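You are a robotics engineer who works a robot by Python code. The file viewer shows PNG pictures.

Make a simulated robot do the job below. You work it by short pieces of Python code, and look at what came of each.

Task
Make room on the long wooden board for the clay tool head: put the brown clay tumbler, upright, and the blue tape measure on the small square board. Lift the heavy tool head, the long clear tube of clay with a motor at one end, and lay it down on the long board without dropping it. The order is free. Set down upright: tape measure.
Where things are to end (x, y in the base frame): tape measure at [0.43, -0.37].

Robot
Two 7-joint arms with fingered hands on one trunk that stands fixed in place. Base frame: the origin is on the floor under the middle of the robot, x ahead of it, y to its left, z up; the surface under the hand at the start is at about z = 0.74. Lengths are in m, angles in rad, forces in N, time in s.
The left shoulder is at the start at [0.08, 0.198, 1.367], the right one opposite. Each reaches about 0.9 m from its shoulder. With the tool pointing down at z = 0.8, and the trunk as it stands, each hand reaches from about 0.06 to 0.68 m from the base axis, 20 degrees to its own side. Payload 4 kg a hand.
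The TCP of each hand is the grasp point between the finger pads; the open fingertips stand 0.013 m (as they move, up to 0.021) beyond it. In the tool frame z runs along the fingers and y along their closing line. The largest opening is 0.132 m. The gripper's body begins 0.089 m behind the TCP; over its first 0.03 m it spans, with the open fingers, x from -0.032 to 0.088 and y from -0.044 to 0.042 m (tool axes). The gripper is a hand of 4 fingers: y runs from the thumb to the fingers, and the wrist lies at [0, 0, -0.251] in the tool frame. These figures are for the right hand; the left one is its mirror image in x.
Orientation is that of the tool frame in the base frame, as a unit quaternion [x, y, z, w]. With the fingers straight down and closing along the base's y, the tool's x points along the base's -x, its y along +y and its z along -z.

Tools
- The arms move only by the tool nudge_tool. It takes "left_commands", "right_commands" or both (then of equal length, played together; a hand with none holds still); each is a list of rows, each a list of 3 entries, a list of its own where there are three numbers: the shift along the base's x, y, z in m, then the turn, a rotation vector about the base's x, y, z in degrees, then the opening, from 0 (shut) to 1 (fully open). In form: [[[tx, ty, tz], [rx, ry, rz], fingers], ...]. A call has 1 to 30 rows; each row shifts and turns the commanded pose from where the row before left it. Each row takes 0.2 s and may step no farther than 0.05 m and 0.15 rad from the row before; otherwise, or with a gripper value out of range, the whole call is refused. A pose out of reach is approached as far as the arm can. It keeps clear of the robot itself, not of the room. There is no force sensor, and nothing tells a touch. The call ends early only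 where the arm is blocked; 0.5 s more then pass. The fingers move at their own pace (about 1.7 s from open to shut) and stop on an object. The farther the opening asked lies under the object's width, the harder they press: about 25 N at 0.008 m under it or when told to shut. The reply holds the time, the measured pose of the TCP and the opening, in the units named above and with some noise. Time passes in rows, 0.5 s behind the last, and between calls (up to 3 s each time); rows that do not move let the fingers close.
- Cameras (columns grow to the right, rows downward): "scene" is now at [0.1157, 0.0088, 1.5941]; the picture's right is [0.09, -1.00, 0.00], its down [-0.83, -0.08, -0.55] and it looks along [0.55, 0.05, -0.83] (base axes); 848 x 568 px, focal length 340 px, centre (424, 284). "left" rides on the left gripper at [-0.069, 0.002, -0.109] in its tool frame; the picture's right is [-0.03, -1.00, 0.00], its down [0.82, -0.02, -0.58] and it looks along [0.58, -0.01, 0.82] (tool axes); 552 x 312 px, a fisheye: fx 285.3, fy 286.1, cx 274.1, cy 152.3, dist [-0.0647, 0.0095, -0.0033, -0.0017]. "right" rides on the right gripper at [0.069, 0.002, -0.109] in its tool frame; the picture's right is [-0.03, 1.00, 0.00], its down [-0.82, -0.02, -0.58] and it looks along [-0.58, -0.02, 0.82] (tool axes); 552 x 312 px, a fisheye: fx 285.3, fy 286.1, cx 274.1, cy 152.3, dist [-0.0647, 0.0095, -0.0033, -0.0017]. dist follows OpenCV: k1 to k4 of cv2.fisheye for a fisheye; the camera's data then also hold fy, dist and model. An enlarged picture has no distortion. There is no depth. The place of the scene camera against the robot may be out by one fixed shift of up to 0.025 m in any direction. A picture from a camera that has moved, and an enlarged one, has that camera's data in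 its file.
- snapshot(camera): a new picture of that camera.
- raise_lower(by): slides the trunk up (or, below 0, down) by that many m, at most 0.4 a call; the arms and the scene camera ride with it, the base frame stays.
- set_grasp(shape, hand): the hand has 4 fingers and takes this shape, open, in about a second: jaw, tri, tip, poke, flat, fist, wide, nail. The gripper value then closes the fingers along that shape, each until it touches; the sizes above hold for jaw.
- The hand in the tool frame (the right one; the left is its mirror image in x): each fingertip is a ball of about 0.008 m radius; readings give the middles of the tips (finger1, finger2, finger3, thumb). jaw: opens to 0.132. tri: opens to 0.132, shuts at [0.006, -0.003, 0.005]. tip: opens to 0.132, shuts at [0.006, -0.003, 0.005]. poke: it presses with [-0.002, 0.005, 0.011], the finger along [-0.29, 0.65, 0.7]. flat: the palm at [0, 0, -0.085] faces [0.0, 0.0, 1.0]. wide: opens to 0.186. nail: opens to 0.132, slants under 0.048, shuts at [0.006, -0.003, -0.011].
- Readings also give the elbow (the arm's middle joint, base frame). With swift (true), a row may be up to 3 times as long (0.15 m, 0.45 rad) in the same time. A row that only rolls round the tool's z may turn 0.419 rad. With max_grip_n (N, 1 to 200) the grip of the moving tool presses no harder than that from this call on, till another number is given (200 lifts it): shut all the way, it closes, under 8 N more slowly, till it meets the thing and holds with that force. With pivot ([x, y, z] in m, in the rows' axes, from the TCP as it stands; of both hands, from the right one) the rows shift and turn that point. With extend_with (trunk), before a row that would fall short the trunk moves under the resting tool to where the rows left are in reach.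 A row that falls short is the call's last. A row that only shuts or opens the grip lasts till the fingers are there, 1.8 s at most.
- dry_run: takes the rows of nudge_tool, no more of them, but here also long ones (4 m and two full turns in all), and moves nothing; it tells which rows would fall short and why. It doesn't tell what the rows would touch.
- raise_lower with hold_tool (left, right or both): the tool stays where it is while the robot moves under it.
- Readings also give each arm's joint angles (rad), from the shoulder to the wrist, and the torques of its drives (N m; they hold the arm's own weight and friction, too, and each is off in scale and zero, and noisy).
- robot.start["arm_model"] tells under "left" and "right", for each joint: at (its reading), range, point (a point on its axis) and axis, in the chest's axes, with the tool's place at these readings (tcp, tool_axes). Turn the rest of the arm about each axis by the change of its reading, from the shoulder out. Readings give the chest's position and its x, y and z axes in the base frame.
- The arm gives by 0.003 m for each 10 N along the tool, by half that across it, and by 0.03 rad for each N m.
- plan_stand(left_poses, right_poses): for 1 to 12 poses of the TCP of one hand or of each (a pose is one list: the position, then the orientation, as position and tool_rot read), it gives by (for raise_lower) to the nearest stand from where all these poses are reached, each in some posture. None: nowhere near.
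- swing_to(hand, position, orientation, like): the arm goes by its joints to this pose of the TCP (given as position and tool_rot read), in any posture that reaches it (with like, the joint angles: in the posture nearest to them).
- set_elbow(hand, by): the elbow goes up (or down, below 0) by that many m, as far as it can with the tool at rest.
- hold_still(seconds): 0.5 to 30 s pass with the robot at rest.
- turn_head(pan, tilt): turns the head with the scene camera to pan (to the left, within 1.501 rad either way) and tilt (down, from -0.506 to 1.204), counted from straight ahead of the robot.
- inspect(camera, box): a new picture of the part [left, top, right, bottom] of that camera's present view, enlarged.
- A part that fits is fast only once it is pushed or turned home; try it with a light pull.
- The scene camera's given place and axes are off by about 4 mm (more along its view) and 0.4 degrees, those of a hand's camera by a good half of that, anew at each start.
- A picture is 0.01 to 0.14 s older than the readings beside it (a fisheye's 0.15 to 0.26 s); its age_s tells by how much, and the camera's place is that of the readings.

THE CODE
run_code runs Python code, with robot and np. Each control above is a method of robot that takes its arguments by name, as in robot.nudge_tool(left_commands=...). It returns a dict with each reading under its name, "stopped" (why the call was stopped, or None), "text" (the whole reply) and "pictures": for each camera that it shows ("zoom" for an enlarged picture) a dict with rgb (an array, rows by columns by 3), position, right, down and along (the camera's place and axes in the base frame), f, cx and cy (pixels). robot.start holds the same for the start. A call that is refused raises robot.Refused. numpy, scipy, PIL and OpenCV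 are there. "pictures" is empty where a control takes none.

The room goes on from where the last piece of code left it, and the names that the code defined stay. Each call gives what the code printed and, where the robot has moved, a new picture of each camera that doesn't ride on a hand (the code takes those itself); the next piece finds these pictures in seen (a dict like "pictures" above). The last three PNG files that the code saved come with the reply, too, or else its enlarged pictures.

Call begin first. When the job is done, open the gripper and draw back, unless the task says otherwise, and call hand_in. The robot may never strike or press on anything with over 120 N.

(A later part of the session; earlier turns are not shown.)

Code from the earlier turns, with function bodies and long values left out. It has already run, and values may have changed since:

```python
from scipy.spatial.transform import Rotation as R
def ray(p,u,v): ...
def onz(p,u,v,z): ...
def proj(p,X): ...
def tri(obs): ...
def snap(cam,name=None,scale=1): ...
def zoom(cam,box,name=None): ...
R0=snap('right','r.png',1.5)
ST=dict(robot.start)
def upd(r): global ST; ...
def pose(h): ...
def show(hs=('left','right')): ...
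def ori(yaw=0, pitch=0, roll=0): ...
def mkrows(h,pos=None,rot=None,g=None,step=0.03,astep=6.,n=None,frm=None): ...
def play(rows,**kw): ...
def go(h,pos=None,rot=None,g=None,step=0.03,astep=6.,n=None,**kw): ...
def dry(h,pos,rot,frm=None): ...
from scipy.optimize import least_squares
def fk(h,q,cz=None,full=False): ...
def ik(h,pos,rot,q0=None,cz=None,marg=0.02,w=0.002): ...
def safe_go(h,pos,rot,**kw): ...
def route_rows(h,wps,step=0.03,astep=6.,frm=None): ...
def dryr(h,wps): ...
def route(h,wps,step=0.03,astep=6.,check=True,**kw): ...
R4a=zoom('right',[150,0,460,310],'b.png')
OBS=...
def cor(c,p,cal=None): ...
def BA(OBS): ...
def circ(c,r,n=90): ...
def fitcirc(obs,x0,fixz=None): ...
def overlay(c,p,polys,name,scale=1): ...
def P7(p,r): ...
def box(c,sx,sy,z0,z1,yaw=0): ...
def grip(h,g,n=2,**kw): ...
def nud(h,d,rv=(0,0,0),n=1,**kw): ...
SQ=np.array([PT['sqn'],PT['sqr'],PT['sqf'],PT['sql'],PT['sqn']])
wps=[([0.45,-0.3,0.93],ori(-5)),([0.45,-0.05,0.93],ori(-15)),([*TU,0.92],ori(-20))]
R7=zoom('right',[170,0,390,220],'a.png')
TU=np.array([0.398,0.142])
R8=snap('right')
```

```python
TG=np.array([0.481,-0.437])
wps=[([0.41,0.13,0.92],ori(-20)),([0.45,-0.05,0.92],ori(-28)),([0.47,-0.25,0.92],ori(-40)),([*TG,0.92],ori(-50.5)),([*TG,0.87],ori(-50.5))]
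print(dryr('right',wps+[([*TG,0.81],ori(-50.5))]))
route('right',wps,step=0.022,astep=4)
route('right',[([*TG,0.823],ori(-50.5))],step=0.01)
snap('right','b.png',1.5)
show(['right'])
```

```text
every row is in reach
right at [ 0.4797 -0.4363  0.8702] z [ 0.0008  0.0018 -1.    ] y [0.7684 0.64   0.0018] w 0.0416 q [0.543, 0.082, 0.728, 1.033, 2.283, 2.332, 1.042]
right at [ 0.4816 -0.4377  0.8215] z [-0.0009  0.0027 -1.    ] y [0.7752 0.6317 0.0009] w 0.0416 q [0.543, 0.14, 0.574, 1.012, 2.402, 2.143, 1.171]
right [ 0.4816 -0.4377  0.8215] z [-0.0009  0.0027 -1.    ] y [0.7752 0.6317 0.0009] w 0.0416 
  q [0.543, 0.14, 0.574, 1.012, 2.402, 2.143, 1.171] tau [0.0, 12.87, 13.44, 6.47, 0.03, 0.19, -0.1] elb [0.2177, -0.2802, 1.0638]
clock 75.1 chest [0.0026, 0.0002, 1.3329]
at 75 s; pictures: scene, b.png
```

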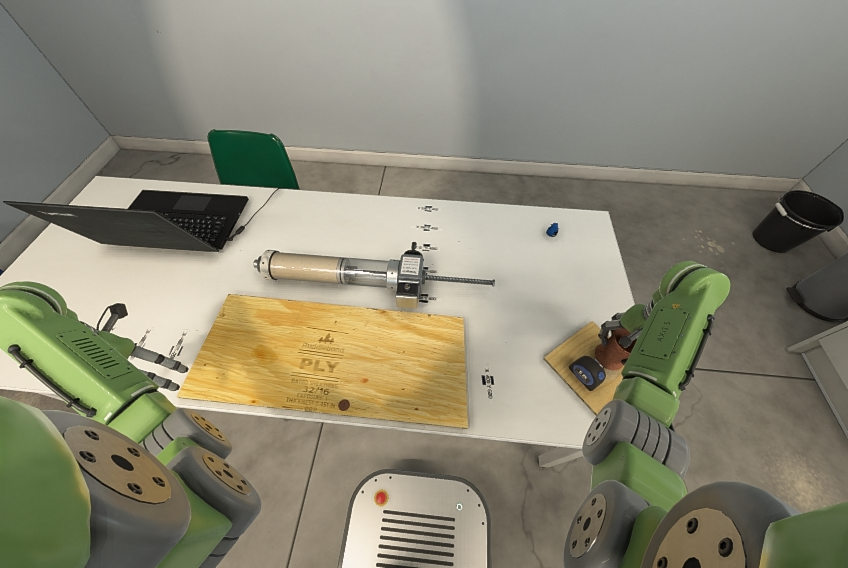

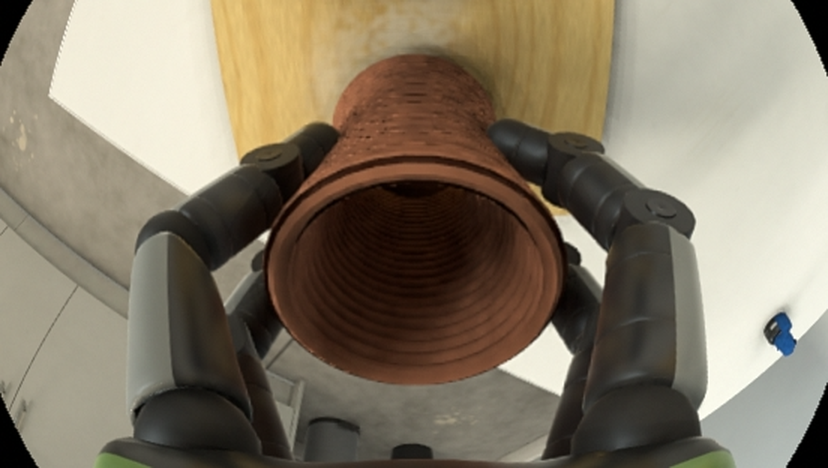

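```python
nud('right',[0,0,-0.005],n=2)
t0=np.array(ST['right_joint torques']); print(ST['right_position'],t0)
for i in range(5):
    nud('right',[0,0,-0.002]); t=np.array(ST['right_joint torques']); print(ST['right_position'],t,ST['right_width'])
    if (t0[1:4]-t[1:4]).sum()>3.5: break
snap('right','b.png',1.5)
```

```text
[0.4823, -0.4394, 0.817] [-0.2  12.73 13.09  6.57  0.08  0.22 -0.02]
[0.4811, -0.4386, 0.8148] [-0.39 12.99 12.85  6.34  0.12  0.06  0.  ] 0.0416
[0.4814, -0.4394, 0.8122] [-0.4  13.07 13.08  6.32  0.02  0.21 -0.07] 0.0416
[0.4809, -0.439, 0.8116] [-0.55 12.14 11.59  5.15  0.    0.35 -0.06] 0.0416
at 78 s; pictures: scene, b.png
```

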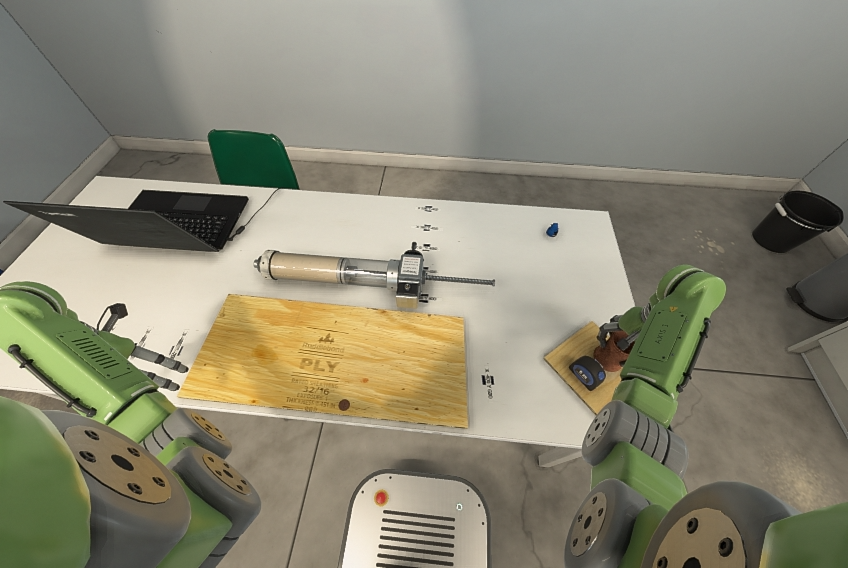

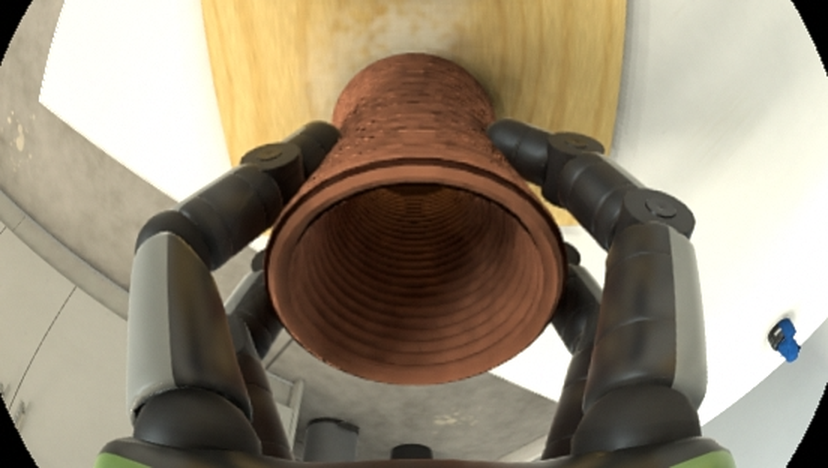

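```python
grip('right',0.45,1); grip('right',0.95,2)
p,_=pose('right')
route('right',[([p[0],p[1],0.93],ori(-50.5))],step=0.015)
route('right',[([0.42,-0.36,0.95],ori(-45),1.0)],step=0.02)
R9=zoom('right',[150,0,400,250],'a.png')
overlay('r',R9,box([0.43,-0.37],0.072,0.036,0.751,0.786,39.5)+[SQ,circ([*TG,0.751],0.035),circ([*TG,0.8535],0.035)],'a.png')
route('right',[([0.47,-0.25,0.96],ori(0)),([0.47,-0.1,0.96],ori(0))])
zoom('scene',[530,300,680,440],'b.png');
```

```text
right w 0.0589 [[0.0182, 0.0375, 0.005], [-0.0181, 0.0369, 0.0052], [-0.0173, -0.0375, 0.0053], [0.0189, -0.0372, 0.0044]] [0.4809, -0.4383, 0.8122]
right w 0.126 [[0.0183, 0.0716, 0.0048], [-0.0179, 0.0712, 0.0061], [-0.0178, -0.0711, 0.0051], [0.0184, -0.0708, 0.0047]] [0.4811, -0.4384, 0.8123]
right at [ 0.4789 -0.4391  0.9284] z [ 0.0002 -0.0089 -1.    ] y [ 0.7735  0.6338 -0.0055] w 0.126 q [0.543, 0.061, 0.902, 0.997, 2.112, 2.55, 0.887]
right at [ 0.4224 -0.3591  0.95  ] z [-0.0055  0.0023 -1.    ] y [ 0.7074  0.7068 -0.0023] w 0.1314 q [0.445, -0.426, 1.319, 1.091, 2.047, 2.639, 0.815]
right at [ 0.4701 -0.103   0.9646] z [-0.004  0.006 -1.   ] y [-0.006  1.     0.006] w 0.1314 q [-0.229, -0.344, 1.363, 0.969, 2.058, 2.634, 0.703]
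at 89 s; pictures: scene, a.png, b.png
```

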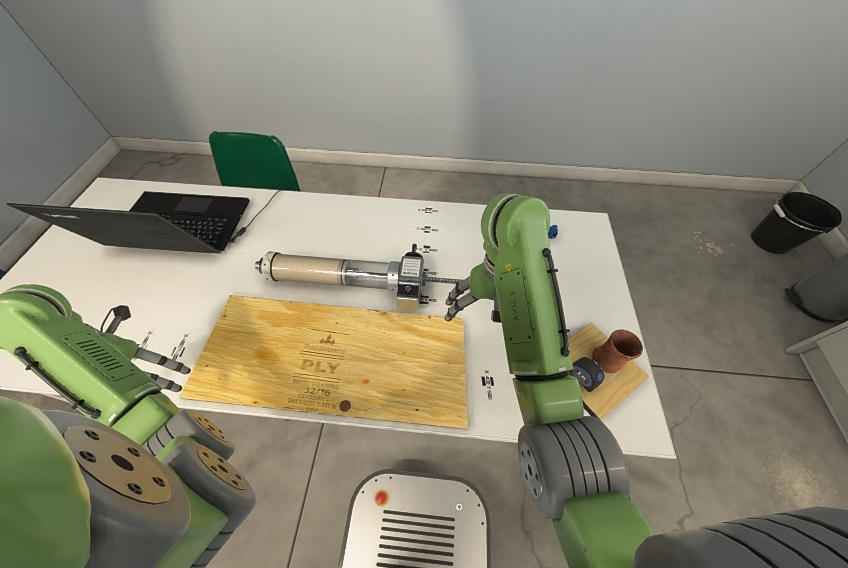

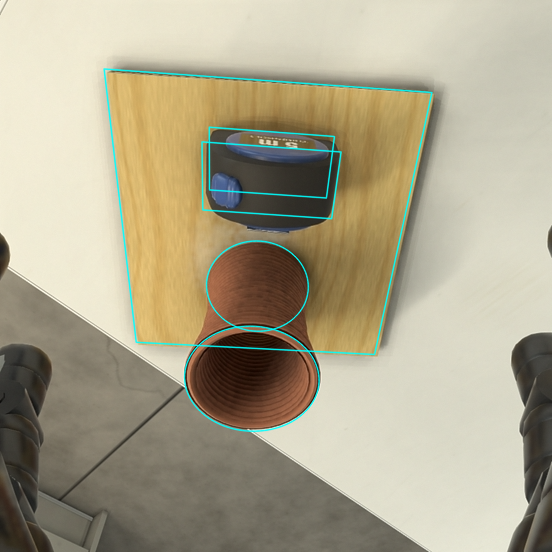

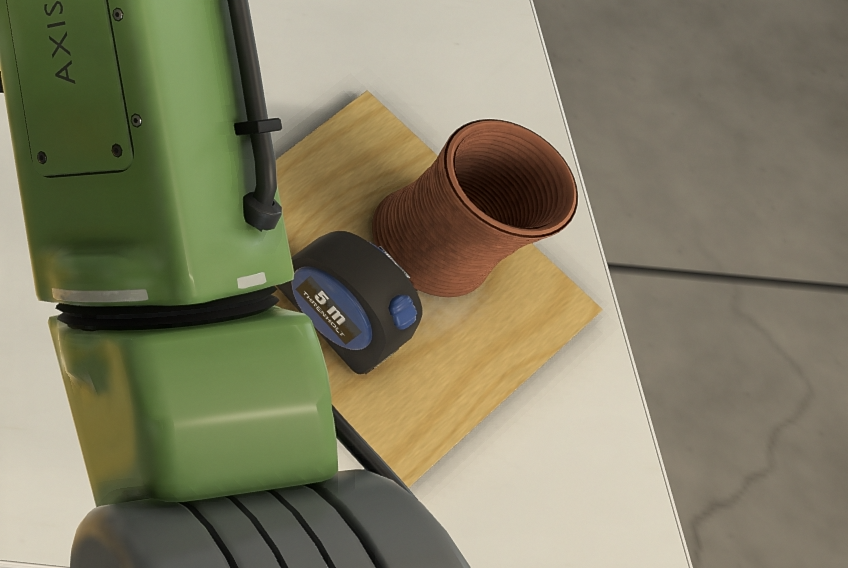

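```python
T1=zoom('scene',[240,225,350,300],'a.png')
T2=zoom('scene',[335,232,455,318],'b.png')
T3=zoom('right',[260,90,440,270],'c.png')
```

```text
at 89 s; pictures: a.png, b.png, c.png
```

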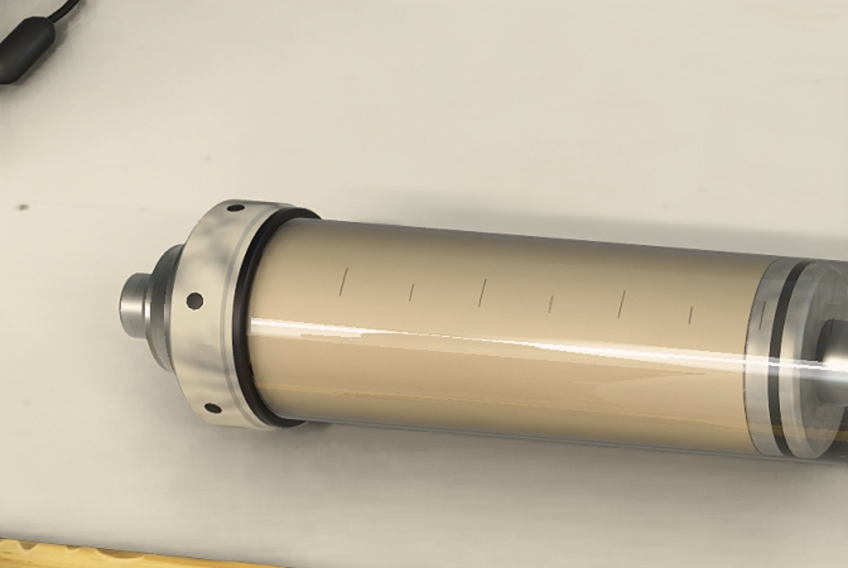

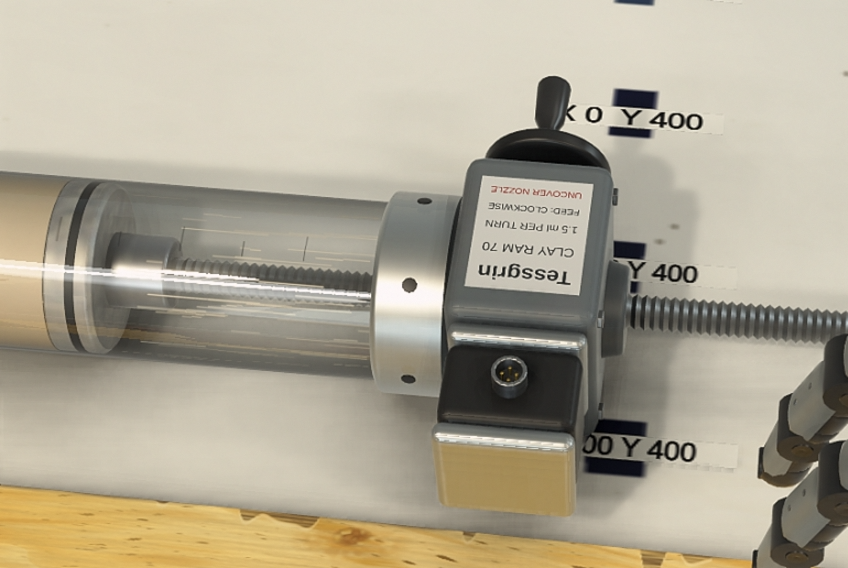

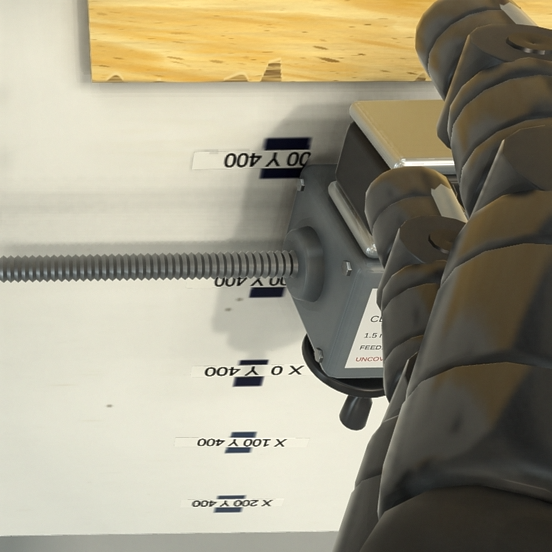

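```python
route('right',[([0.50,0.10,0.95],ori(0))])
robot.hold_still(seconds=0.5)
T4=zoom('right',[170,70,380,280],'a.png')
route('right',[([0.58,-0.06,0.93],ori(90))])
robot.hold_still(seconds=0.5)
T5=zoom('right',[130,60,350,280],'b.png')
T5f=snap('right','c.png',1.5)
```

```text
right at [0.5002 0.1042 0.9478] z [ 0.004 -0.004 -1.   ] y [ 0.004  1.    -0.004] w 0.1314 q [-0.625, 0.281, 0.841, 0.784, 2.192, 2.445, 1.255]
right at [ 0.5801 -0.0631  0.928 ] z [-0.0042 -0.0014 -1.    ] y [-1.     -0.0057  0.0042] w 0.1314 q [-0.262, 0.237, 1.045, 0.492, 2.349, 2.227, -0.538]
at 96 s; pictures: scene, a.png, b.png, c.png
```

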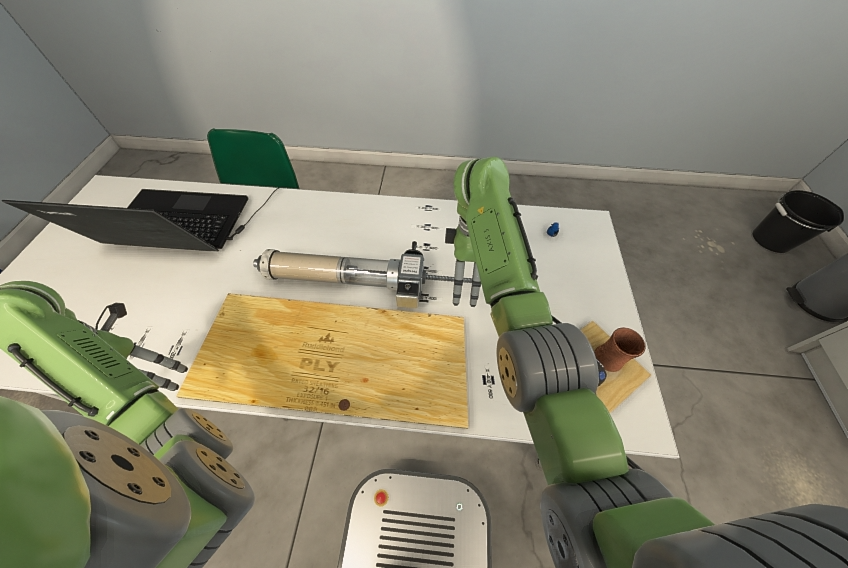

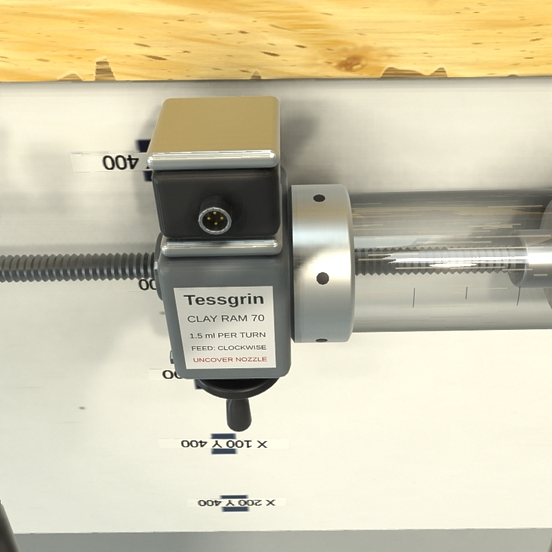

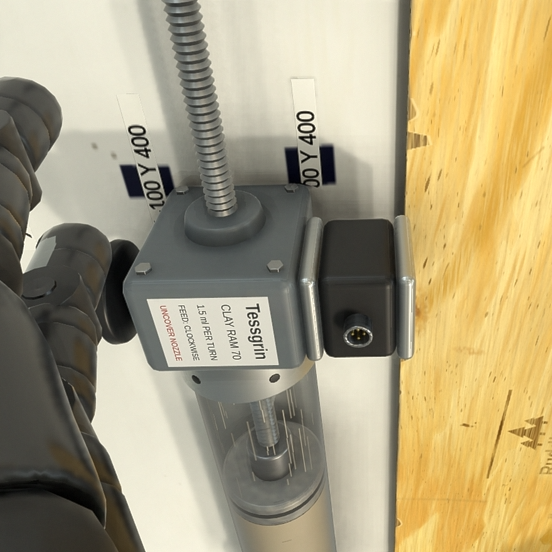

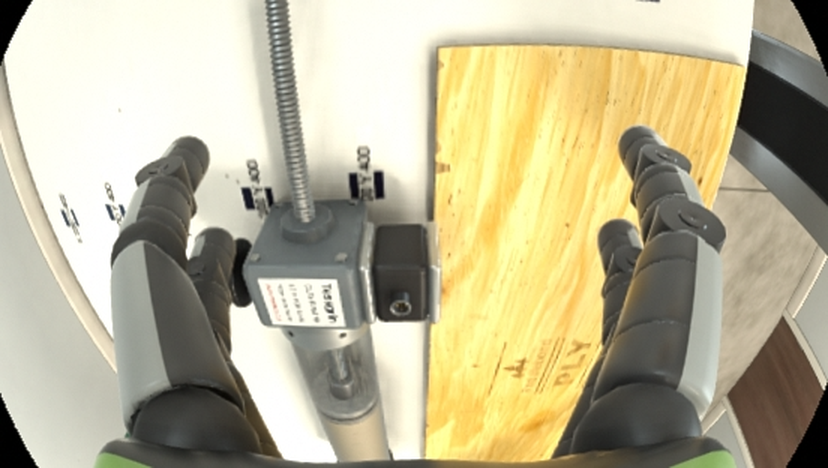

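```python
OBS.update({
'conn':OBS['conn']+[('r',T4,214,220),('r',T5,359,335),('s',T2,509,374)],
'm_tn':[('r',T4,148,160),('r',T5,413,280),('s',T2,575,440)],
'm_tp':[('r',T4,279,155),('r',T5,412,357),('s',T2,433,430)],
'm_bn':[('r',T4,165,99),('r',T5,403,216),('s',T2,573,514),('r',T3,351,102)],
'h1':[('r',T4,319,198),('s',T2,408,379)],
'h2':[('r',T4,322,278),('s',T2,409,284),('r',T5,274,378)],
'h3':[('r',T4,321,340),('s',T2,424,201),('r',T5,196,379)],
'l_nn':[('r',T4,175,288),('r',T5,268,298),('s',T2,580,295)],
'l_np':[('r',T4,273,287),('r',T5,276,364),('s',T2,465,286)],
'l_fn':[('r',T4,184,369),('r',T5,147,299),('s',T2,593,183)],
'l_fp':[('r',T4,268,368),('r',T5,168,367),('s',T2,482,176)],
'b_nt':[('r',T5,275,265),('r',T3,347,268)],
'b_ft':[('r',T5,143,268),('r',T3,319,355)],
'b_nb':[('r',T5,291,188),('r',T3,301,184)],
'crank':[('r',T4,239,425),('s',T2,555,84),('r',T3,352,422)],
})
PT=BA(OBS)
def fitcyl(obs,x0):
    # x: x at y=0.2, z at y=0.2, dx/dy, dz/dy, r
    def f(x):
        a=np.array([x[2],1,x[3]]);c=np.array([x[0],0.2,x[1]]);res=[]
        for cc,p,pts in obs:
            for u,v in pts:
                o,d=ray(cor(cc,p),u,v); n=np.cross(a,d);n/=np.linalg.norm(n)
                res.append(abs((c-o)@n)-x[4])
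        return res+[0.1*x[3]]
    s=least_squares(f,x0); return s.x,s.fun
print(fitcyl([('s',T1,[(330,219),(780,257),(320,422),(780,460)]),('s',T2,[(20,173),(380,201),(20,348),(360,378)]),('r',T4,[(370,193),(540,190),(370,332),(540,330)]),('r',T5,[(200,410),(238,540),(322,410),(332,540)]),('r',R4a,[(150,351),(370,347),(150,408),(370,407)])],[0.655,0.785,0,0,0.038]))
```

```text
{'s': array([ 0.0058, -0.0165, -0.0011,  0.0034,  0.0044,  0.0015]), 'r': array([-0.0015,  0.0007,  0.0005,  0.0027,  0.0011,  0.0015]), 'l': array([ 0.,  0.,  0.,  0.,  0., -0.])} rms 0.8402305586294075 max 5.987503013299431
coin [0.3076 0.1903 0.7548]
knot [0.3154 0.0244 0.749 ]
nr [ 0.2863 -0.0941  0.7458]
fr [ 0.5614 -0.0762  0.751 ]
screw [ 0.6602 -0.1542  0.7817]
conn [0.5911 0.0748 0.8355]
sqn [ 0.3322 -0.3968  0.7456]
sqr [ 0.4486 -0.5351  0.7464]
sql [ 0.47   -0.2815  0.744 ]
sqf [ 0.585  -0.4192  0.7479]
lineR [0.3598 0.2154 0.7545]
lineR2 [0.3679 0.2147 0.7547]
btn [0.4261 0.2245 0.8174]
m_tn [0.5661 0.0475 0.8285]
m_tp [0.5667 0.1023 0.8259]
m_bn [0.5664 0.0485 0.772 ]
h1 [0.6158 0.1218 0.786 ]
h2 [0.6394 0.122  0.8203]
h3 [0.6822 0.1219 0.82  ]
l_nn [0.6323 0.0524 0.8326]
l_np [0.6338 0.0981 0.8315]
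l_fn [0.688  0.0515 0.833 ]
l_fp [0.688  0.0971 0.8331]
b_nt [0.6295 0.0427 0.8214]
b_ft [0.6912 0.0425 0.8214]
b_nb [0.6294 0.0431 0.7513]
crank [0.7501 0.0744 0.8209]
(array([ 0.6608,  0.7829,  0.009 , -0.0048,  0.0379]), array([ 0.0002, -0.0005,  0.0007,  0.0003, -0.0002,  0.0001, -0.0007,
       -0.0002, -0.0004, -0.0006, -0.0001,  0.0004,  0.0002, -0.0003,
        0.0013, -0.0012, -0.0003,  0.0012, -0.0009,  0.001 , -0.0005]))
at 96 s; pictures: none, as the robot has not moved
```

```python
def hori(yaw,pitch,lean=0):
    # pitch about base y (fingers forward), lean about base x (>0: fingers toward +y)
    return R.from_euler('y',-pitch,degrees=True)*R.from_euler('x',lean,degrees=True)*ori(yaw)
def tcp_for(c,rot,d):  # tube centre c lies d behind the fingertip centres
    return np.array(c)+rot.as_matrix()[:,2]*(d-0.005)
print(hori(90,20,10).as_matrix())
for cz in (1.25,1.18,1.1):
  for pitch,lean in ((0,0),(10,0),(15,0),(20,0),(25,0),(30,0),(10,10),(15,10),(20,10)):
    rot=hori(90,pitch,lean); P=tcp_for([0.661,0.175,0.784],rot,0.022)
    W=P-0.251*rot.as_matrix()[:,2]
    q,e,a=ik('right',P,rot,cz=cz,q0=[-0.6,0.6,0.5,0.6,2.3,2.2,0])
    print(cz,pitch,lean,'dist %.3f'%np.linalg.norm(W-[0.08,-0.198,cz]),'e %.4f %.3f'%(e,a),q)
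```

```text
[[ 0.0594 -0.9397  0.3368]
 [-0.9848  0.      0.1736]
 [-0.1632 -0.342  -0.9254]]
1.25 0 0 dist 0.728 e 0.0368 0.197 [-0.5708  1.2154 -0.2101  0.329   2.7631  1.3434  0.1924]
1.25 10 0 dist 0.698 e 0.0244 0.123 [-0.6013  1.2003 -0.2096  0.3291  2.6939  1.2406  0.2911]
1.25 15 0 dist 0.684 e 0.0184 0.090 [-0.6182  1.1903 -0.209   0.3293  2.6494  1.1882  0.3517]
1.25 20 0 dist 0.671 e 0.0127 0.060 [-0.6362  1.1781 -0.2081  0.3298  2.5959  1.1357  0.4218]
1.25 25 0 dist 0.660 e 0.0073 0.033 [-0.6554  1.1624 -0.2057  0.3308  2.5311  1.0838  0.503 ]
1.25 30 0 dist 0.651 e 0.0023 0.010 [-0.6758  1.1351 -0.1942  0.3359  2.4528  1.0375  0.594 ]
1.25 10 10 dist 0.678 e 0.0170 0.077 [-0.5618  1.1643 -0.2088  0.3889  2.8423  1.2135  0.2044]
1.25 15 10 dist 0.664 e 0.0095 0.043 [-0.5695  1.173  -0.2069  0.3464  2.8423  1.1219  0.2408]
1.25 20 10 dist 0.652 e 0.0028 0.012 [-0.5845  1.1608 -0.1969  0.3341  2.8067  1.0538  0.2942]
1.18 0 0 dist 0.709 e 0.0262 0.152 [-0.5708  1.3213 -0.2096  0.3289  2.6921  1.5347  0.1213]
1.18 10 0 dist 0.677 e 0.0133 0.074 [-0.6029  1.3088 -0.208   0.3293  2.6273  1.438   0.2116]
1.18 15 0 dist 0.662 e 0.0071 0.039 [-0.6207  1.2986 -0.2051  0.3301  2.5861  1.39    0.2658]
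1.18 20 0 dist 0.649 e 0.0010 0.005 [-0.6398  1.2595 -0.1712  0.3394  2.5336  1.3564  0.3197]
1.18 25 0 dist 0.637 e 0.0001 0.000 [-0.6585  0.9882  0.091   0.464   2.453   1.4256  0.3065]
1.18 30 0 dist 0.626 e 0.0000 0.000 [-0.6772  0.8498  0.1914  0.552   2.3951  1.411   0.337 ]
1.18 10 10 dist 0.657 e 0.0047 0.025 [-0.5513  1.2972 -0.202   0.3309  2.8147  1.3745  0.1301]
1.18 15 10 dist 0.642 e 0.0001 0.001 [-0.5676  1.0939  0.0084  0.4123  2.7447  1.4225  0.1355]
1.18 20 10 dist 0.628 e 0.0001 0.000 [-0.5847  0.8966  0.1755  0.5302  2.6837  1.4418  0.147 ]
1.1 0 0 dist 0.695 e 0.0194 0.118 [-0.5708  1.4422 -0.2089  0.3288  2.6074  1.738   0.0366]
1.1 10 0 dist 0.662 e 0.0063 0.038 [-0.6038  1.4305 -0.2038  0.3295  2.5473  1.6465  0.1175]
1.1 15 0 dist 0.647 e 0.0003 0.002 [-0.6219  1.3348 -0.0957  0.3495  2.4931  1.6455  0.1411]
1.1 20 0 dist 0.632 e 0.0001 0.000 [-0.6401  1.0621  0.1808  0.4623  2.4114  1.7111  0.1188]
1.1 25 0 dist 0.618 e 0.0000 0.000 [-0.6586  0.9165  0.2944  0.5532  2.3591  1.7005  0.1353]
1.1 30 0 dist 0.606 e 0.0000 0.000 [-0.6772  0.8076  0.3614  0.633   2.3153  1.6644  0.1664]
1.1 10 10 dist 0.641 e 0.0001 0.001 [-0.5509  1.2057  0.0469  0.3989  2.6854  1.6949  0.018 ]
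1.1 15 10 dist 0.625 e 0.0000 0.000 [-0.5676  0.9973  0.239   0.5119  2.6226  1.7251  0.0162]
1.1 20 10 dist 0.610 e 0.0000 0.000 [-0.5847  0.862   0.339   0.6065  2.5795  1.7069  0.0314]
at 96 s; pictures: none, as the robot has not moved
```

```python
S2=zoom('scene',[160,230,500,450],'a.png')
q=cor('s',T1); 
def on_axis(c,p,u,v):
    o,d=ray(cor(c,p),u,v); a=np.array([0.009,1,0]);c0=np.array([0.661,0.2,0.784])
    t=np.linalg.lstsq(np.stack([a,-d],1),o-c0,rcond=None)[0]; return c0+a*t[0]
print('nozzle',on_axis('s',T1,128,305),'cap',on_axis('s',T1,290,320),'piston',on_axis('s',T1,785,358))
for cz in (1.26,1.22,1.18,1.14):
  for pl in (0,6,12):
    out=[]
    for c in ([0.662,0.25,0.784],[0.662,0.25,0.84],[0.427,0.32,0.84],[0.427,0.32,0.796]):
        rot=hori(-90,pl);P=tcp_for(c,rot,0.028)
        q,e,a=ik('left',P,rot,cz=cz,q0=[0.2,0.6,0.5,0.6,2.3,2.2,0.3]); out.append('%.4f q4 %.2f q6 %.2f ez %.2f'%(e,q[3],q[5],fk('left',q,cz,True)[2][3,2]))
    print('L',cz,pl,out)
  out=[]
  for P in ([0.585,0.075,0.767],[0.585,0.075,0.823],[0.361,0.14,0.823],[0.361,0.14,0.779]):
        q,e,a=ik('right',np.array(P),hori(0,5),cz=cz,q0=[-0.6,0.6,0.5,0.6,2.3,2.2,1.3]); out.append('%.4f q4 %.2f q6 %.2f ez %.2f'%(e,q[3],q[5],fk('right',q,cz,True)[2][3,2]))
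  print('R',cz,out)
```

```text
nozzle [0.6639 0.5241 0.784 ] cap [0.6633 0.461  0.784 ] piston [0.6616 0.271  0.784 ]
L 1.26 0 ['0.0001 q4 0.53 q6 1.76 ez 1.08', '0.0001 q4 0.68 q6 2.04 ez 1.08', '0.0000 q4 1.58 q6 2.80 ez 0.96', '0.0000 q4 1.58 q6 2.51 ez 0.95']
L 1.26 6 ['0.0000 q4 0.71 q6 1.77 ez 1.05', '0.0000 q4 0.83 q6 2.01 ez 1.05', '0.0000 q4 1.73 q6 2.62 ez 0.95', '0.0000 q4 1.67 q6 2.35 ez 0.94']
L 1.26 12 ['0.0000 q4 0.84 q6 1.71 ez 1.02', '0.0000 q4 0.94 q6 1.94 ez 1.03', '0.0000 q4 1.82 q6 2.42 ez 0.94', '0.0000 q4 1.74 q6 2.18 ez 0.94']
R 1.26 ['0.0000 q4 0.66 q6 1.83 ez 1.05', '0.0000 q4 0.72 q6 2.04 ez 1.06', '0.0000 q4 1.21 q6 2.44 ez 0.99', '0.0000 q4 1.23 q6 2.27 ez 0.98']
L 1.22 0 ['0.0001 q4 0.65 q6 1.97 ez 1.04', '0.0000 q4 0.75 q6 2.22 ez 1.04', '0.0000 q4 1.34 q6 2.84 ez 0.96', '0.0000 q4 1.59 q6 2.78 ez 0.92']
L 1.22 6 ['0.0000 q4 0.80 q6 1.94 ez 1.01', '0.0000 q4 0.88 q6 2.17 ez 1.02', '0.0000 q4 1.64 q6 2.84 ez 0.93', '0.0000 q4 1.72 q6 2.59 ez 0.91']
L 1.22 12 ['0.0000 q4 0.92 q6 1.87 ez 0.99', '0.0000 q4 1.00 q6 2.09 ez 1.00', '0.0000 q4 1.85 q6 2.70 ez 0.91', '0.0000 q4 1.81 q6 2.40 ez 0.90']
R 1.22 ['0.0000 q4 0.71 q6 1.98 ez 1.01', '0.0000 q4 0.72 q6 2.18 ez 1.03', '0.0000 q4 1.13 q6 2.57 ez 0.97', '0.0000 q4 1.22 q6 2.43 ez 0.95']
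L 1.18 0 ['0.0000 q4 0.73 q6 2.15 ez 1.00', '0.0000 q4 0.80 q6 2.39 ez 1.01', '0.0000 q4 1.13 q6 2.84 ez 0.96', '0.0000 q4 1.37 q6 2.84 ez 0.91']
L 1.18 6 ['0.0000 q4 0.86 q6 2.10 ez 0.97', '0.0000 q4 0.92 q6 2.33 ez 0.99', '0.0000 q4 1.40 q6 2.84 ez 0.93', '0.0000 q4 1.67 q6 2.84 ez 0.89']
L 1.18 12 ['0.0000 q4 0.98 q6 2.03 ez 0.95', '0.0000 q4 1.04 q6 2.24 ez 0.97', '0.0000 q4 1.69 q6 2.84 ez 0.90', '0.0000 q4 1.85 q6 2.67 ez 0.87']
R 1.18 ['0.0000 q4 0.72 q6 2.12 ez 0.99', '0.0000 q4 0.69 q6 2.30 ez 1.01', '0.0000 q4 0.98 q6 2.65 ez 0.96', '0.0000 q4 1.14 q6 2.56 ez 0.93']
L 1.14 0 ['0.0000 q4 0.78 q6 2.32 ez 0.97', '0.0000 q4 0.82 q6 2.56 ez 0.99', '0.0023 q4 0.96 q6 2.84 ez 0.95', '0.0000 q4 1.15 q6 2.84 ez 0.91']
L 1.14 6 ['0.0000 q4 0.91 q6 2.26 ez 0.94', '0.0000 q4 0.95 q6 2.50 ez 0.96', '0.0001 q4 1.20 q6 2.84 ez 0.93', '0.0000 q4 1.43 q6 2.84 ez 0.89']
L 1.14 12 ['0.0000 q4 1.02 q6 2.18 ez 0.92', '0.0000 q4 1.06 q6 2.40 ez 0.94', '0.0000 q4 1.47 q6 2.84 ez 0.90', '0.0000 q4 1.71 q6 2.84 ez 0.86']
R 1.14 ['0.0000 q4 0.71 q6 2.25 ez 0.96', '0.0000 q4 0.62 q6 2.40 ez 0.99', '0.0000 q4 0.80 q6 2.70 ez 0.96', '0.0000 q4 1.00 q6 2.64 ez 0.92']
at 96 s; pictures: a.png
```

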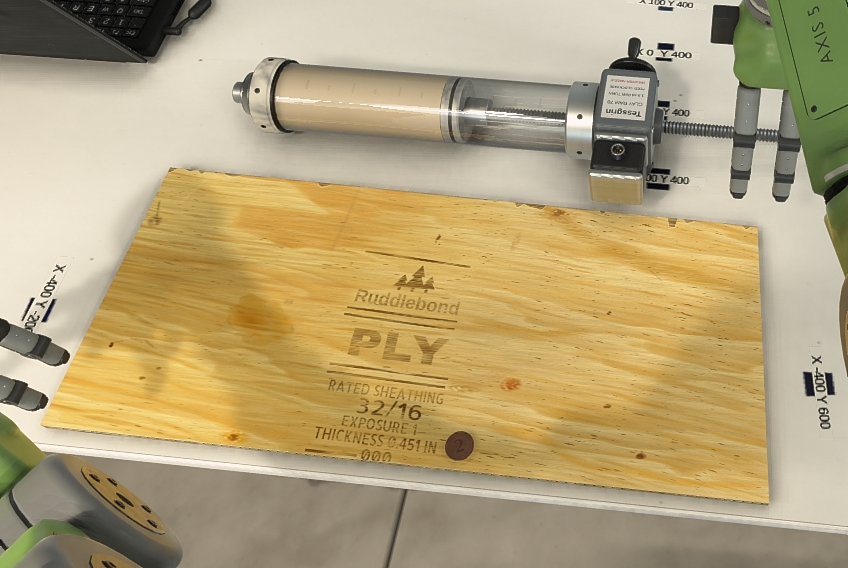

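```python
q=cor('s',S2)
LB=np.array([onz(q,*uv,0.751) for uv in [(769,502),(758,226),(169,167),(42,425)]]); print(LB,'coin',onz(q,459,445,0.753))
print(dryr('right',[([0.55,0.06,0.93],hori(0,5))]))
print(dryr('left',[([0.36,0.52,0.92],hori(-30,2)),([0.60,0.30,0.92],hori(-90,6))]))
route('right',[([0.55,0.06,0.93],hori(0,5))])
route('left',[([0.36,0.52,0.92],hori(-30,2)),([0.60,0.30,0.92],hori(-90,6))])
show()
```

```text
[[ 0.2857 -0.0934  0.751 ]
 [ 0.5627 -0.0763  0.751 ]
 [ 0.5757  0.581   0.751 ]
 [ 0.2907  0.5824  0.751 ]] coin [0.3083 0.1916 0.753 ]
every row is in reach
every row is in reach
right at [0.5489 0.0602 0.9296] z [ 0.0859 -0.0002 -0.9963] y [0.004  1.     0.0002] w 0.1314 q [-0.524, 0.293, 0.773, 0.819, 2.271, 2.278, 1.262]
left at [0.6    0.2977 0.921 ] z [ 0.1003 -0.0071 -0.9949] y [0.995  0.0004 0.1003] w 0.132 q [0.202, 0.391, 0.351, 1.201, 2.302, 2.335, 2.082]
left [0.6    0.2977 0.921 ] z [ 0.1003 -0.0071 -0.9949] y [0.995  0.0004 0.1003] w 0.132 
  q [0.202, 0.391, 0.351, 1.201, 2.302, 2.335, 2.082] tau [-0.25, 15.26, 12.06, 7.03, 0.08, -0.1, 0.02] elb [0.2812, 0.2409, 1.0965]
right [0.55   0.0609 0.9299] z [ 0.0919 -0.0042 -0.9958] y [ 0.0042  1.     -0.0038] w 0.1314 
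  q [-0.525, 0.319, 0.644, 0.913, 2.281, 2.253, 1.276] tau [-0.6, 14.52, 13.57, 6.08, -0.06, 0.2, -0.06] elb [0.2649, -0.0901, 1.1225]
clock 103.2 chest [0.005, 0.0009, 1.3504]
at 103 s; pictures: scene
```

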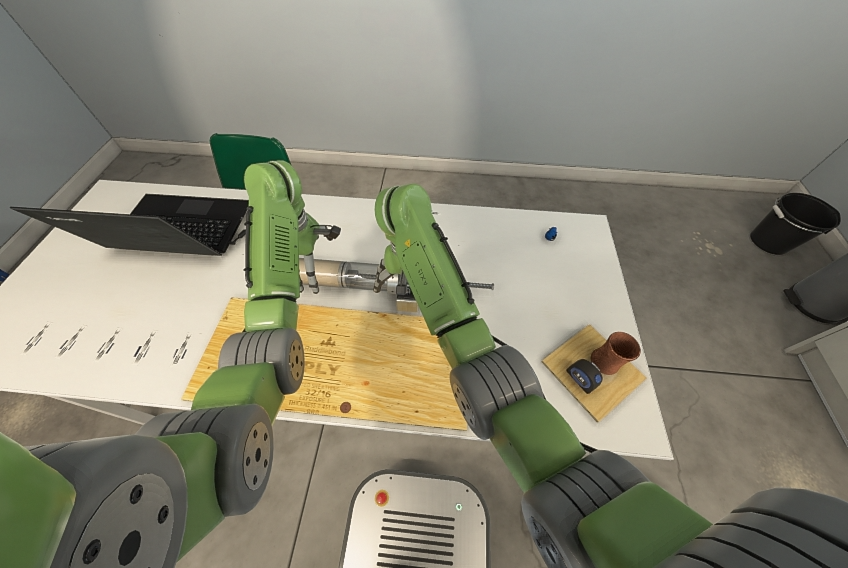

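```python
for i in range(3):
    by=1.235-ST['chest position'][2]
    if abs(by)<0.012: break
    r=upd(robot.raise_lower(by=float(by),hold_tool='both')); print(by,ST['chest position'],[l for l in r['text'].split('\n') if ':' not in l[:32]])
show()
La=zoom('left',[120,0,430,310],'a.png')
Rr=zoom('right',[170,20,380,230],'b.png')
```

```text
-0.11539999999999995 [0.004, 0.0003, 1.3029] ['right hand out of reach, approached as far as the arm can: row 1']
-0.06789999999999985 [0.0037, 0.0025, 1.2764] ['right hand out of reach, approached as far as the arm can: row 1']
-0.04139999999999988 [0.0035, 0.0014, 1.2641] ['right hand out of reach, approached as far as the arm can: row 1']
left [0.6002 0.298  0.9245] z [ 0.1017 -0.0056 -0.9948] y [0.9948 0.0017 0.1016] w 0.132 
  q [0.202, 0.468, 0.412, 1.286, 1.871, 2.868, 1.655] tau [-0.7, 16.66, 12.46, 6.07, 0.04, 0.03, -0.09] elb [0.3047, 0.2441, 1.0349]
right [0.5516 0.0602 0.9326] z [ 0.0919 -0.0042 -0.9958] y [ 0.0042  1.     -0.0038] w 0.1314 
  q [-0.525, 0.38, 0.75, 0.946, 1.977, 2.656, 0.965] tau [-0.51, 15.98, 13.52, 5.2, -0.1, 0.18, -0.05] elb [0.2787, -0.0826, 1.0713]
clock 111.8 chest [0.0035, 0.0014, 1.2641]
at 112 s; pictures: scene, a.png, b.png
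```

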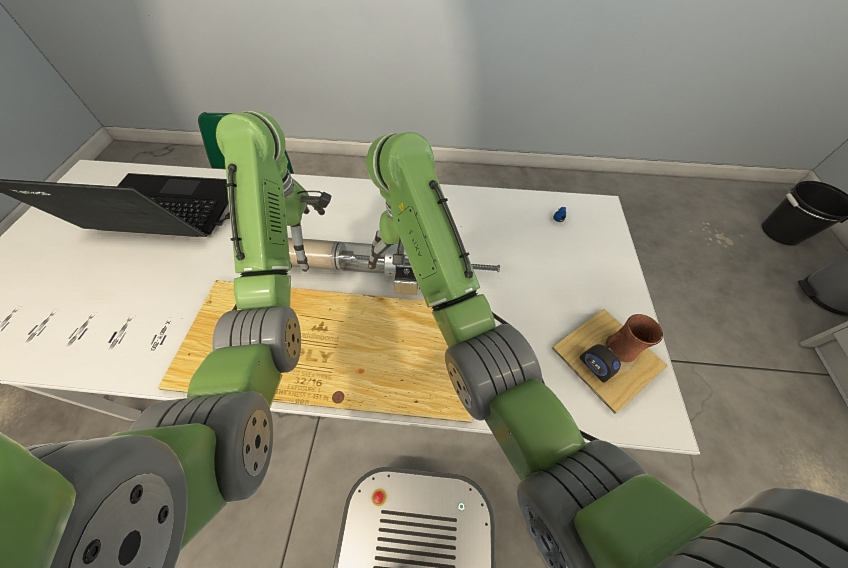

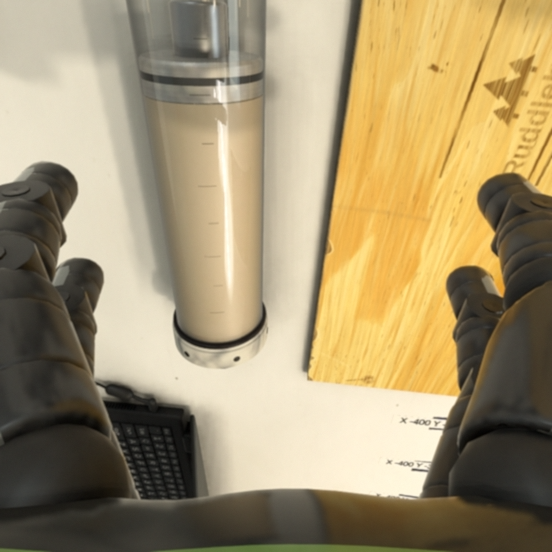

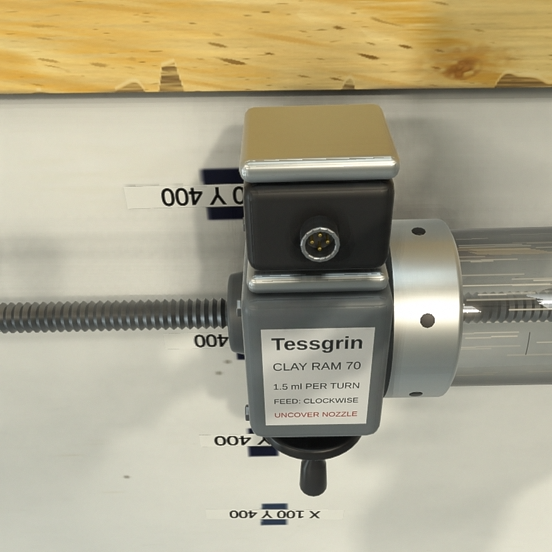

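```python
tc=dict(R0); tc.update(position=np.array([0.069,0.002,-0.109]),right=np.array([-0.0254,0.9997,0.0]),down=np.array([-0.8148,-0.0214,-0.5794]),along=np.array([-0.5793,-0.0139,0.815]))
def onx(u,v,x):
    o,d=ray(tc,u/1.5,v/1.5); return o+d*(x-o[0])/d[0]
for name,pts in {'w132':[(160,165),(668,160),(690,220)],'w73':[(222,162),(620,150),(690,217)],'w43':[(262,153),(578,143),(660,205)],'w28':[(293,151),(558,140),(645,203)]}.items():
    print(name,[onx(u,v,0.029) for u,v in pts])
print('tips w73',onx(272,143,0.018),onx(554,137,0.018))
def cyl_lines(cam_p,c,r,y0,y1,sl=0.009):
    o=cam_p['position']; d=np.array([c[0]-o[0],c[1]-o[2]]); D=np.linalg.norm(d); a=np.arctan2(d[1],d[0]); out=[]
    for s in(-1,1):
        b=a+s*np.arcsin(r/D); t=np.array([o[0],o[2]])+np.sqrt(D*D-r*r)*np.array([np.cos(b),np.sin(b)])
        ys=np.linspace(y0,y1,20); out.append(np.stack([t[0]+sl*(ys-0.2),ys,t[1]+0*ys],1))
    return out
overlay('l',La,cyl_lines(La,(0.661,0.784),0.038,0.2,0.46)+[np.vstack([LB,LB[:1]])[1:4]],'a.png',1.5)
MB=box([0.590,0.075],0.052,0.058,0.771,0.829)
overlay('r',Rr,MB+box([0.6605,0.075],0.085,0.064,0.74,0.832),'b.png',1.5)
```

```text
w132 [array([ 0.029 , -0.0649, -0.0217]), array([ 0.029 ,  0.0657, -0.0254]), array([ 0.029 ,  0.0557, -0.0518])]
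w73 [array([ 0.029 , -0.0443, -0.0237]), array([ 0.029 ,  0.0527, -0.0212]), array([ 0.029 ,  0.0564, -0.0508])]
w43 [array([ 0.029 , -0.0345, -0.0205]), array([ 0.029 ,  0.0419, -0.0182]), array([ 0.029 ,  0.0508, -0.0464])]
w28 [array([ 0.029 , -0.0266, -0.0206]), array([ 0.029 ,  0.037 , -0.0168]), array([ 0.029 ,  0.0473, -0.0457])]
tips w73 [ 0.018  -0.0434  0.0111] [0.018  0.046  0.0108]
at 112 s; pictures: a.png, b.png
```

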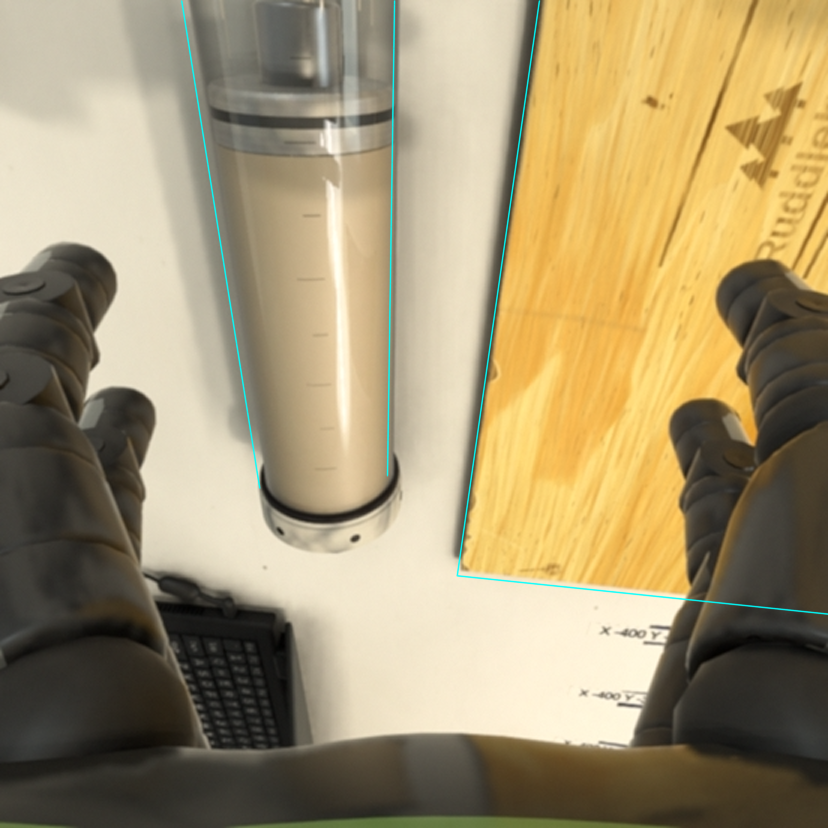

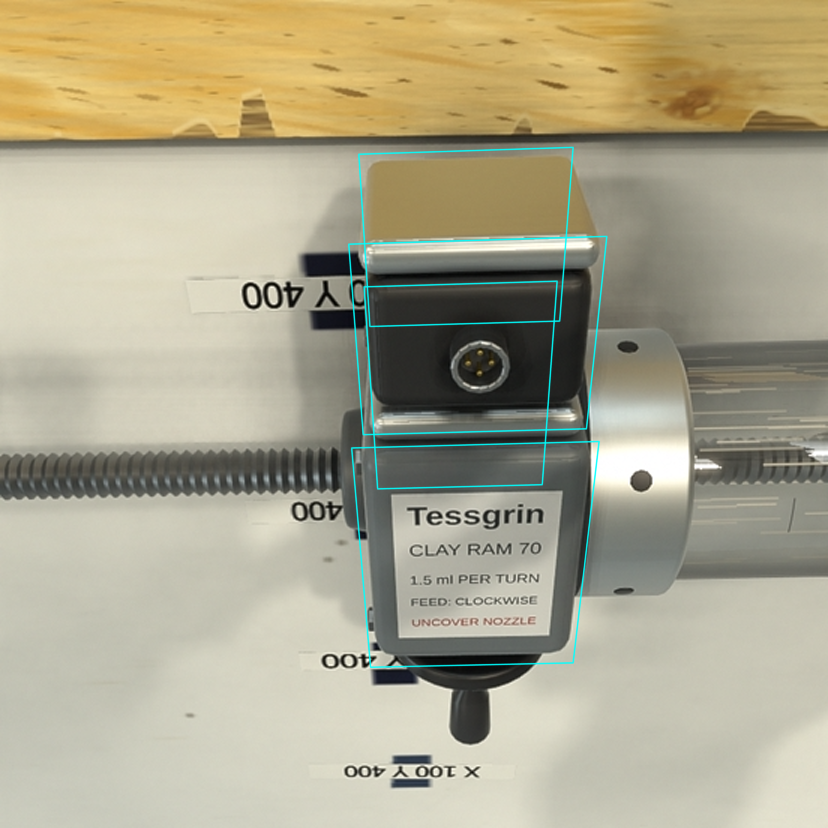

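```python
def both_rows(wl,wr,step=0.02,astep=4.):
    cl,cr=pose('left'),pose('right'); rl=[];rr=[]
    for a,b in zip(wl,wr):
        n=max(len(mkrows('left',a[0],a[1],step=step,astep=astep,frm=cl)),len(mkrows('right',b[0],b[1],step=step,astep=astep,frm=cr)))
        ga=a[2] if len(a)>2 else (rl[-1][2] if rl else None); gb=b[2] if len(b)>2 else (rr[-1][2] if rr else None)
        rl+=mkrows('left',a[0],a[1],ga,n=n,frm=cl); rr+=mkrows('right',b[0],b[1],gb,n=n,frm=cr)
        cl=(np.array(a[0],float),a[1]);cr=(np.array(b[0],float),b[1])
    return rl,rr
def dry2(wl,wr):
    rl,rr=both_rows(wl,wr,0.04,8); return robot.dry_run(left_commands=rl,right_commands=rr)['text']
RL=hori(-90.5,3); RR=hori(-0.5,1.5)
GL=tcp_for([0.661,0.255,0.784],RL,0.027); GR=np.array([0.586,0.0755,0.769])
print(GL,GR)
up=lambda p,dz,dx=0,dy=0: np.array(p)+[dx,dy,dz]
print(dry2([(up(GL,0.13),RL)],[(up(GR,0.13),RR)]))
rl,rr=both_rows([(up(GL,0.13),RL,0.8)],[(up(GR,0.13),RR,0.62)]); play({'left':rl,'right':rr})
r=upd(robot.raise_lower(by=-0.03)); show()
print(dry2([(GL,RL),(up(GL,.05),RL),(up(GL,.05,-.222,.06),RL),(up(GL,.012,-.222,.06),RL)],[(GR,RR),(up(GR,.05),RR),(up(GR,.05,-.222,.06),RR),(up(GR,.012,-.222,.06),RR)]))
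Lb=snap('left'); Rb2=snap('right')
overlay('l',Lb,cyl_lines(Lb,(0.661,0.784),0.038,0.2,0.46),'a.png',1.5)
overlay('r',Rb2,MB,'b.png',1.5)
```

```text
[0.6622 0.255  0.762 ] [0.586  0.0755 0.769 ]
every row is in reach
left fingertips at the last pose, as now bent (base frame): [[0.735, 0.236, 0.892], [0.736, 0.272, 0.892], [0.588, 0.273, 0.883], [0.588, 0.237, 0.883]]
right fingertips at the last pose, as now bent (base frame): [[0.568, 0.15, 0.895], [0.604, 0.15, 0.896], [0.603, 0.002, 0.896], [0.567, 0.002, 0.895]]
left [0.6616 0.2524 0.8637] z [ 0.0551 -0.0044 -0.9985] y [ 0.9985 -0.0055  0.0551] w 0.1042 
  q [0.098, 0.803, 0.037, 1.115, 2.218, 2.433, 2.107] tau [-0.8, 18.76, 11.68, 6.55, 0.07, -0.13, 0.03] elb [0.3489, 0.2249, 1.0347]
right [0.5842 0.0764 0.8713] z [ 0.024   0.0039 -0.9997] y [0.01   0.9999 0.0041] w 0.0811 
  q [-0.503, 0.653, 0.403, 0.867, 2.197, 2.435, 1.143] tau [-0.49, 17.97, 12.96, 6.0, 0.12, 0.09, 0.02] elb [0.3125, -0.0716, 1.0529]
clock 115.2 chest [0.0041, 0.0011, 1.2375]
every row is in reach
left fingertips at the last pose, as now bent (base frame): [[0.501, 0.297, 0.771], [0.5, 0.333, 0.771], [0.38, 0.335, 0.764], [0.379, 0.299, 0.763]]
right fingertips at the last pose, as now bent (base frame): [[0.347, 0.185, 0.775], [0.383, 0.185, 0.776], [0.382, 0.087, 0.776], [0.346, 0.087, 0.775]]
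at 115 s; pictures: scene, a.png, b.png
```

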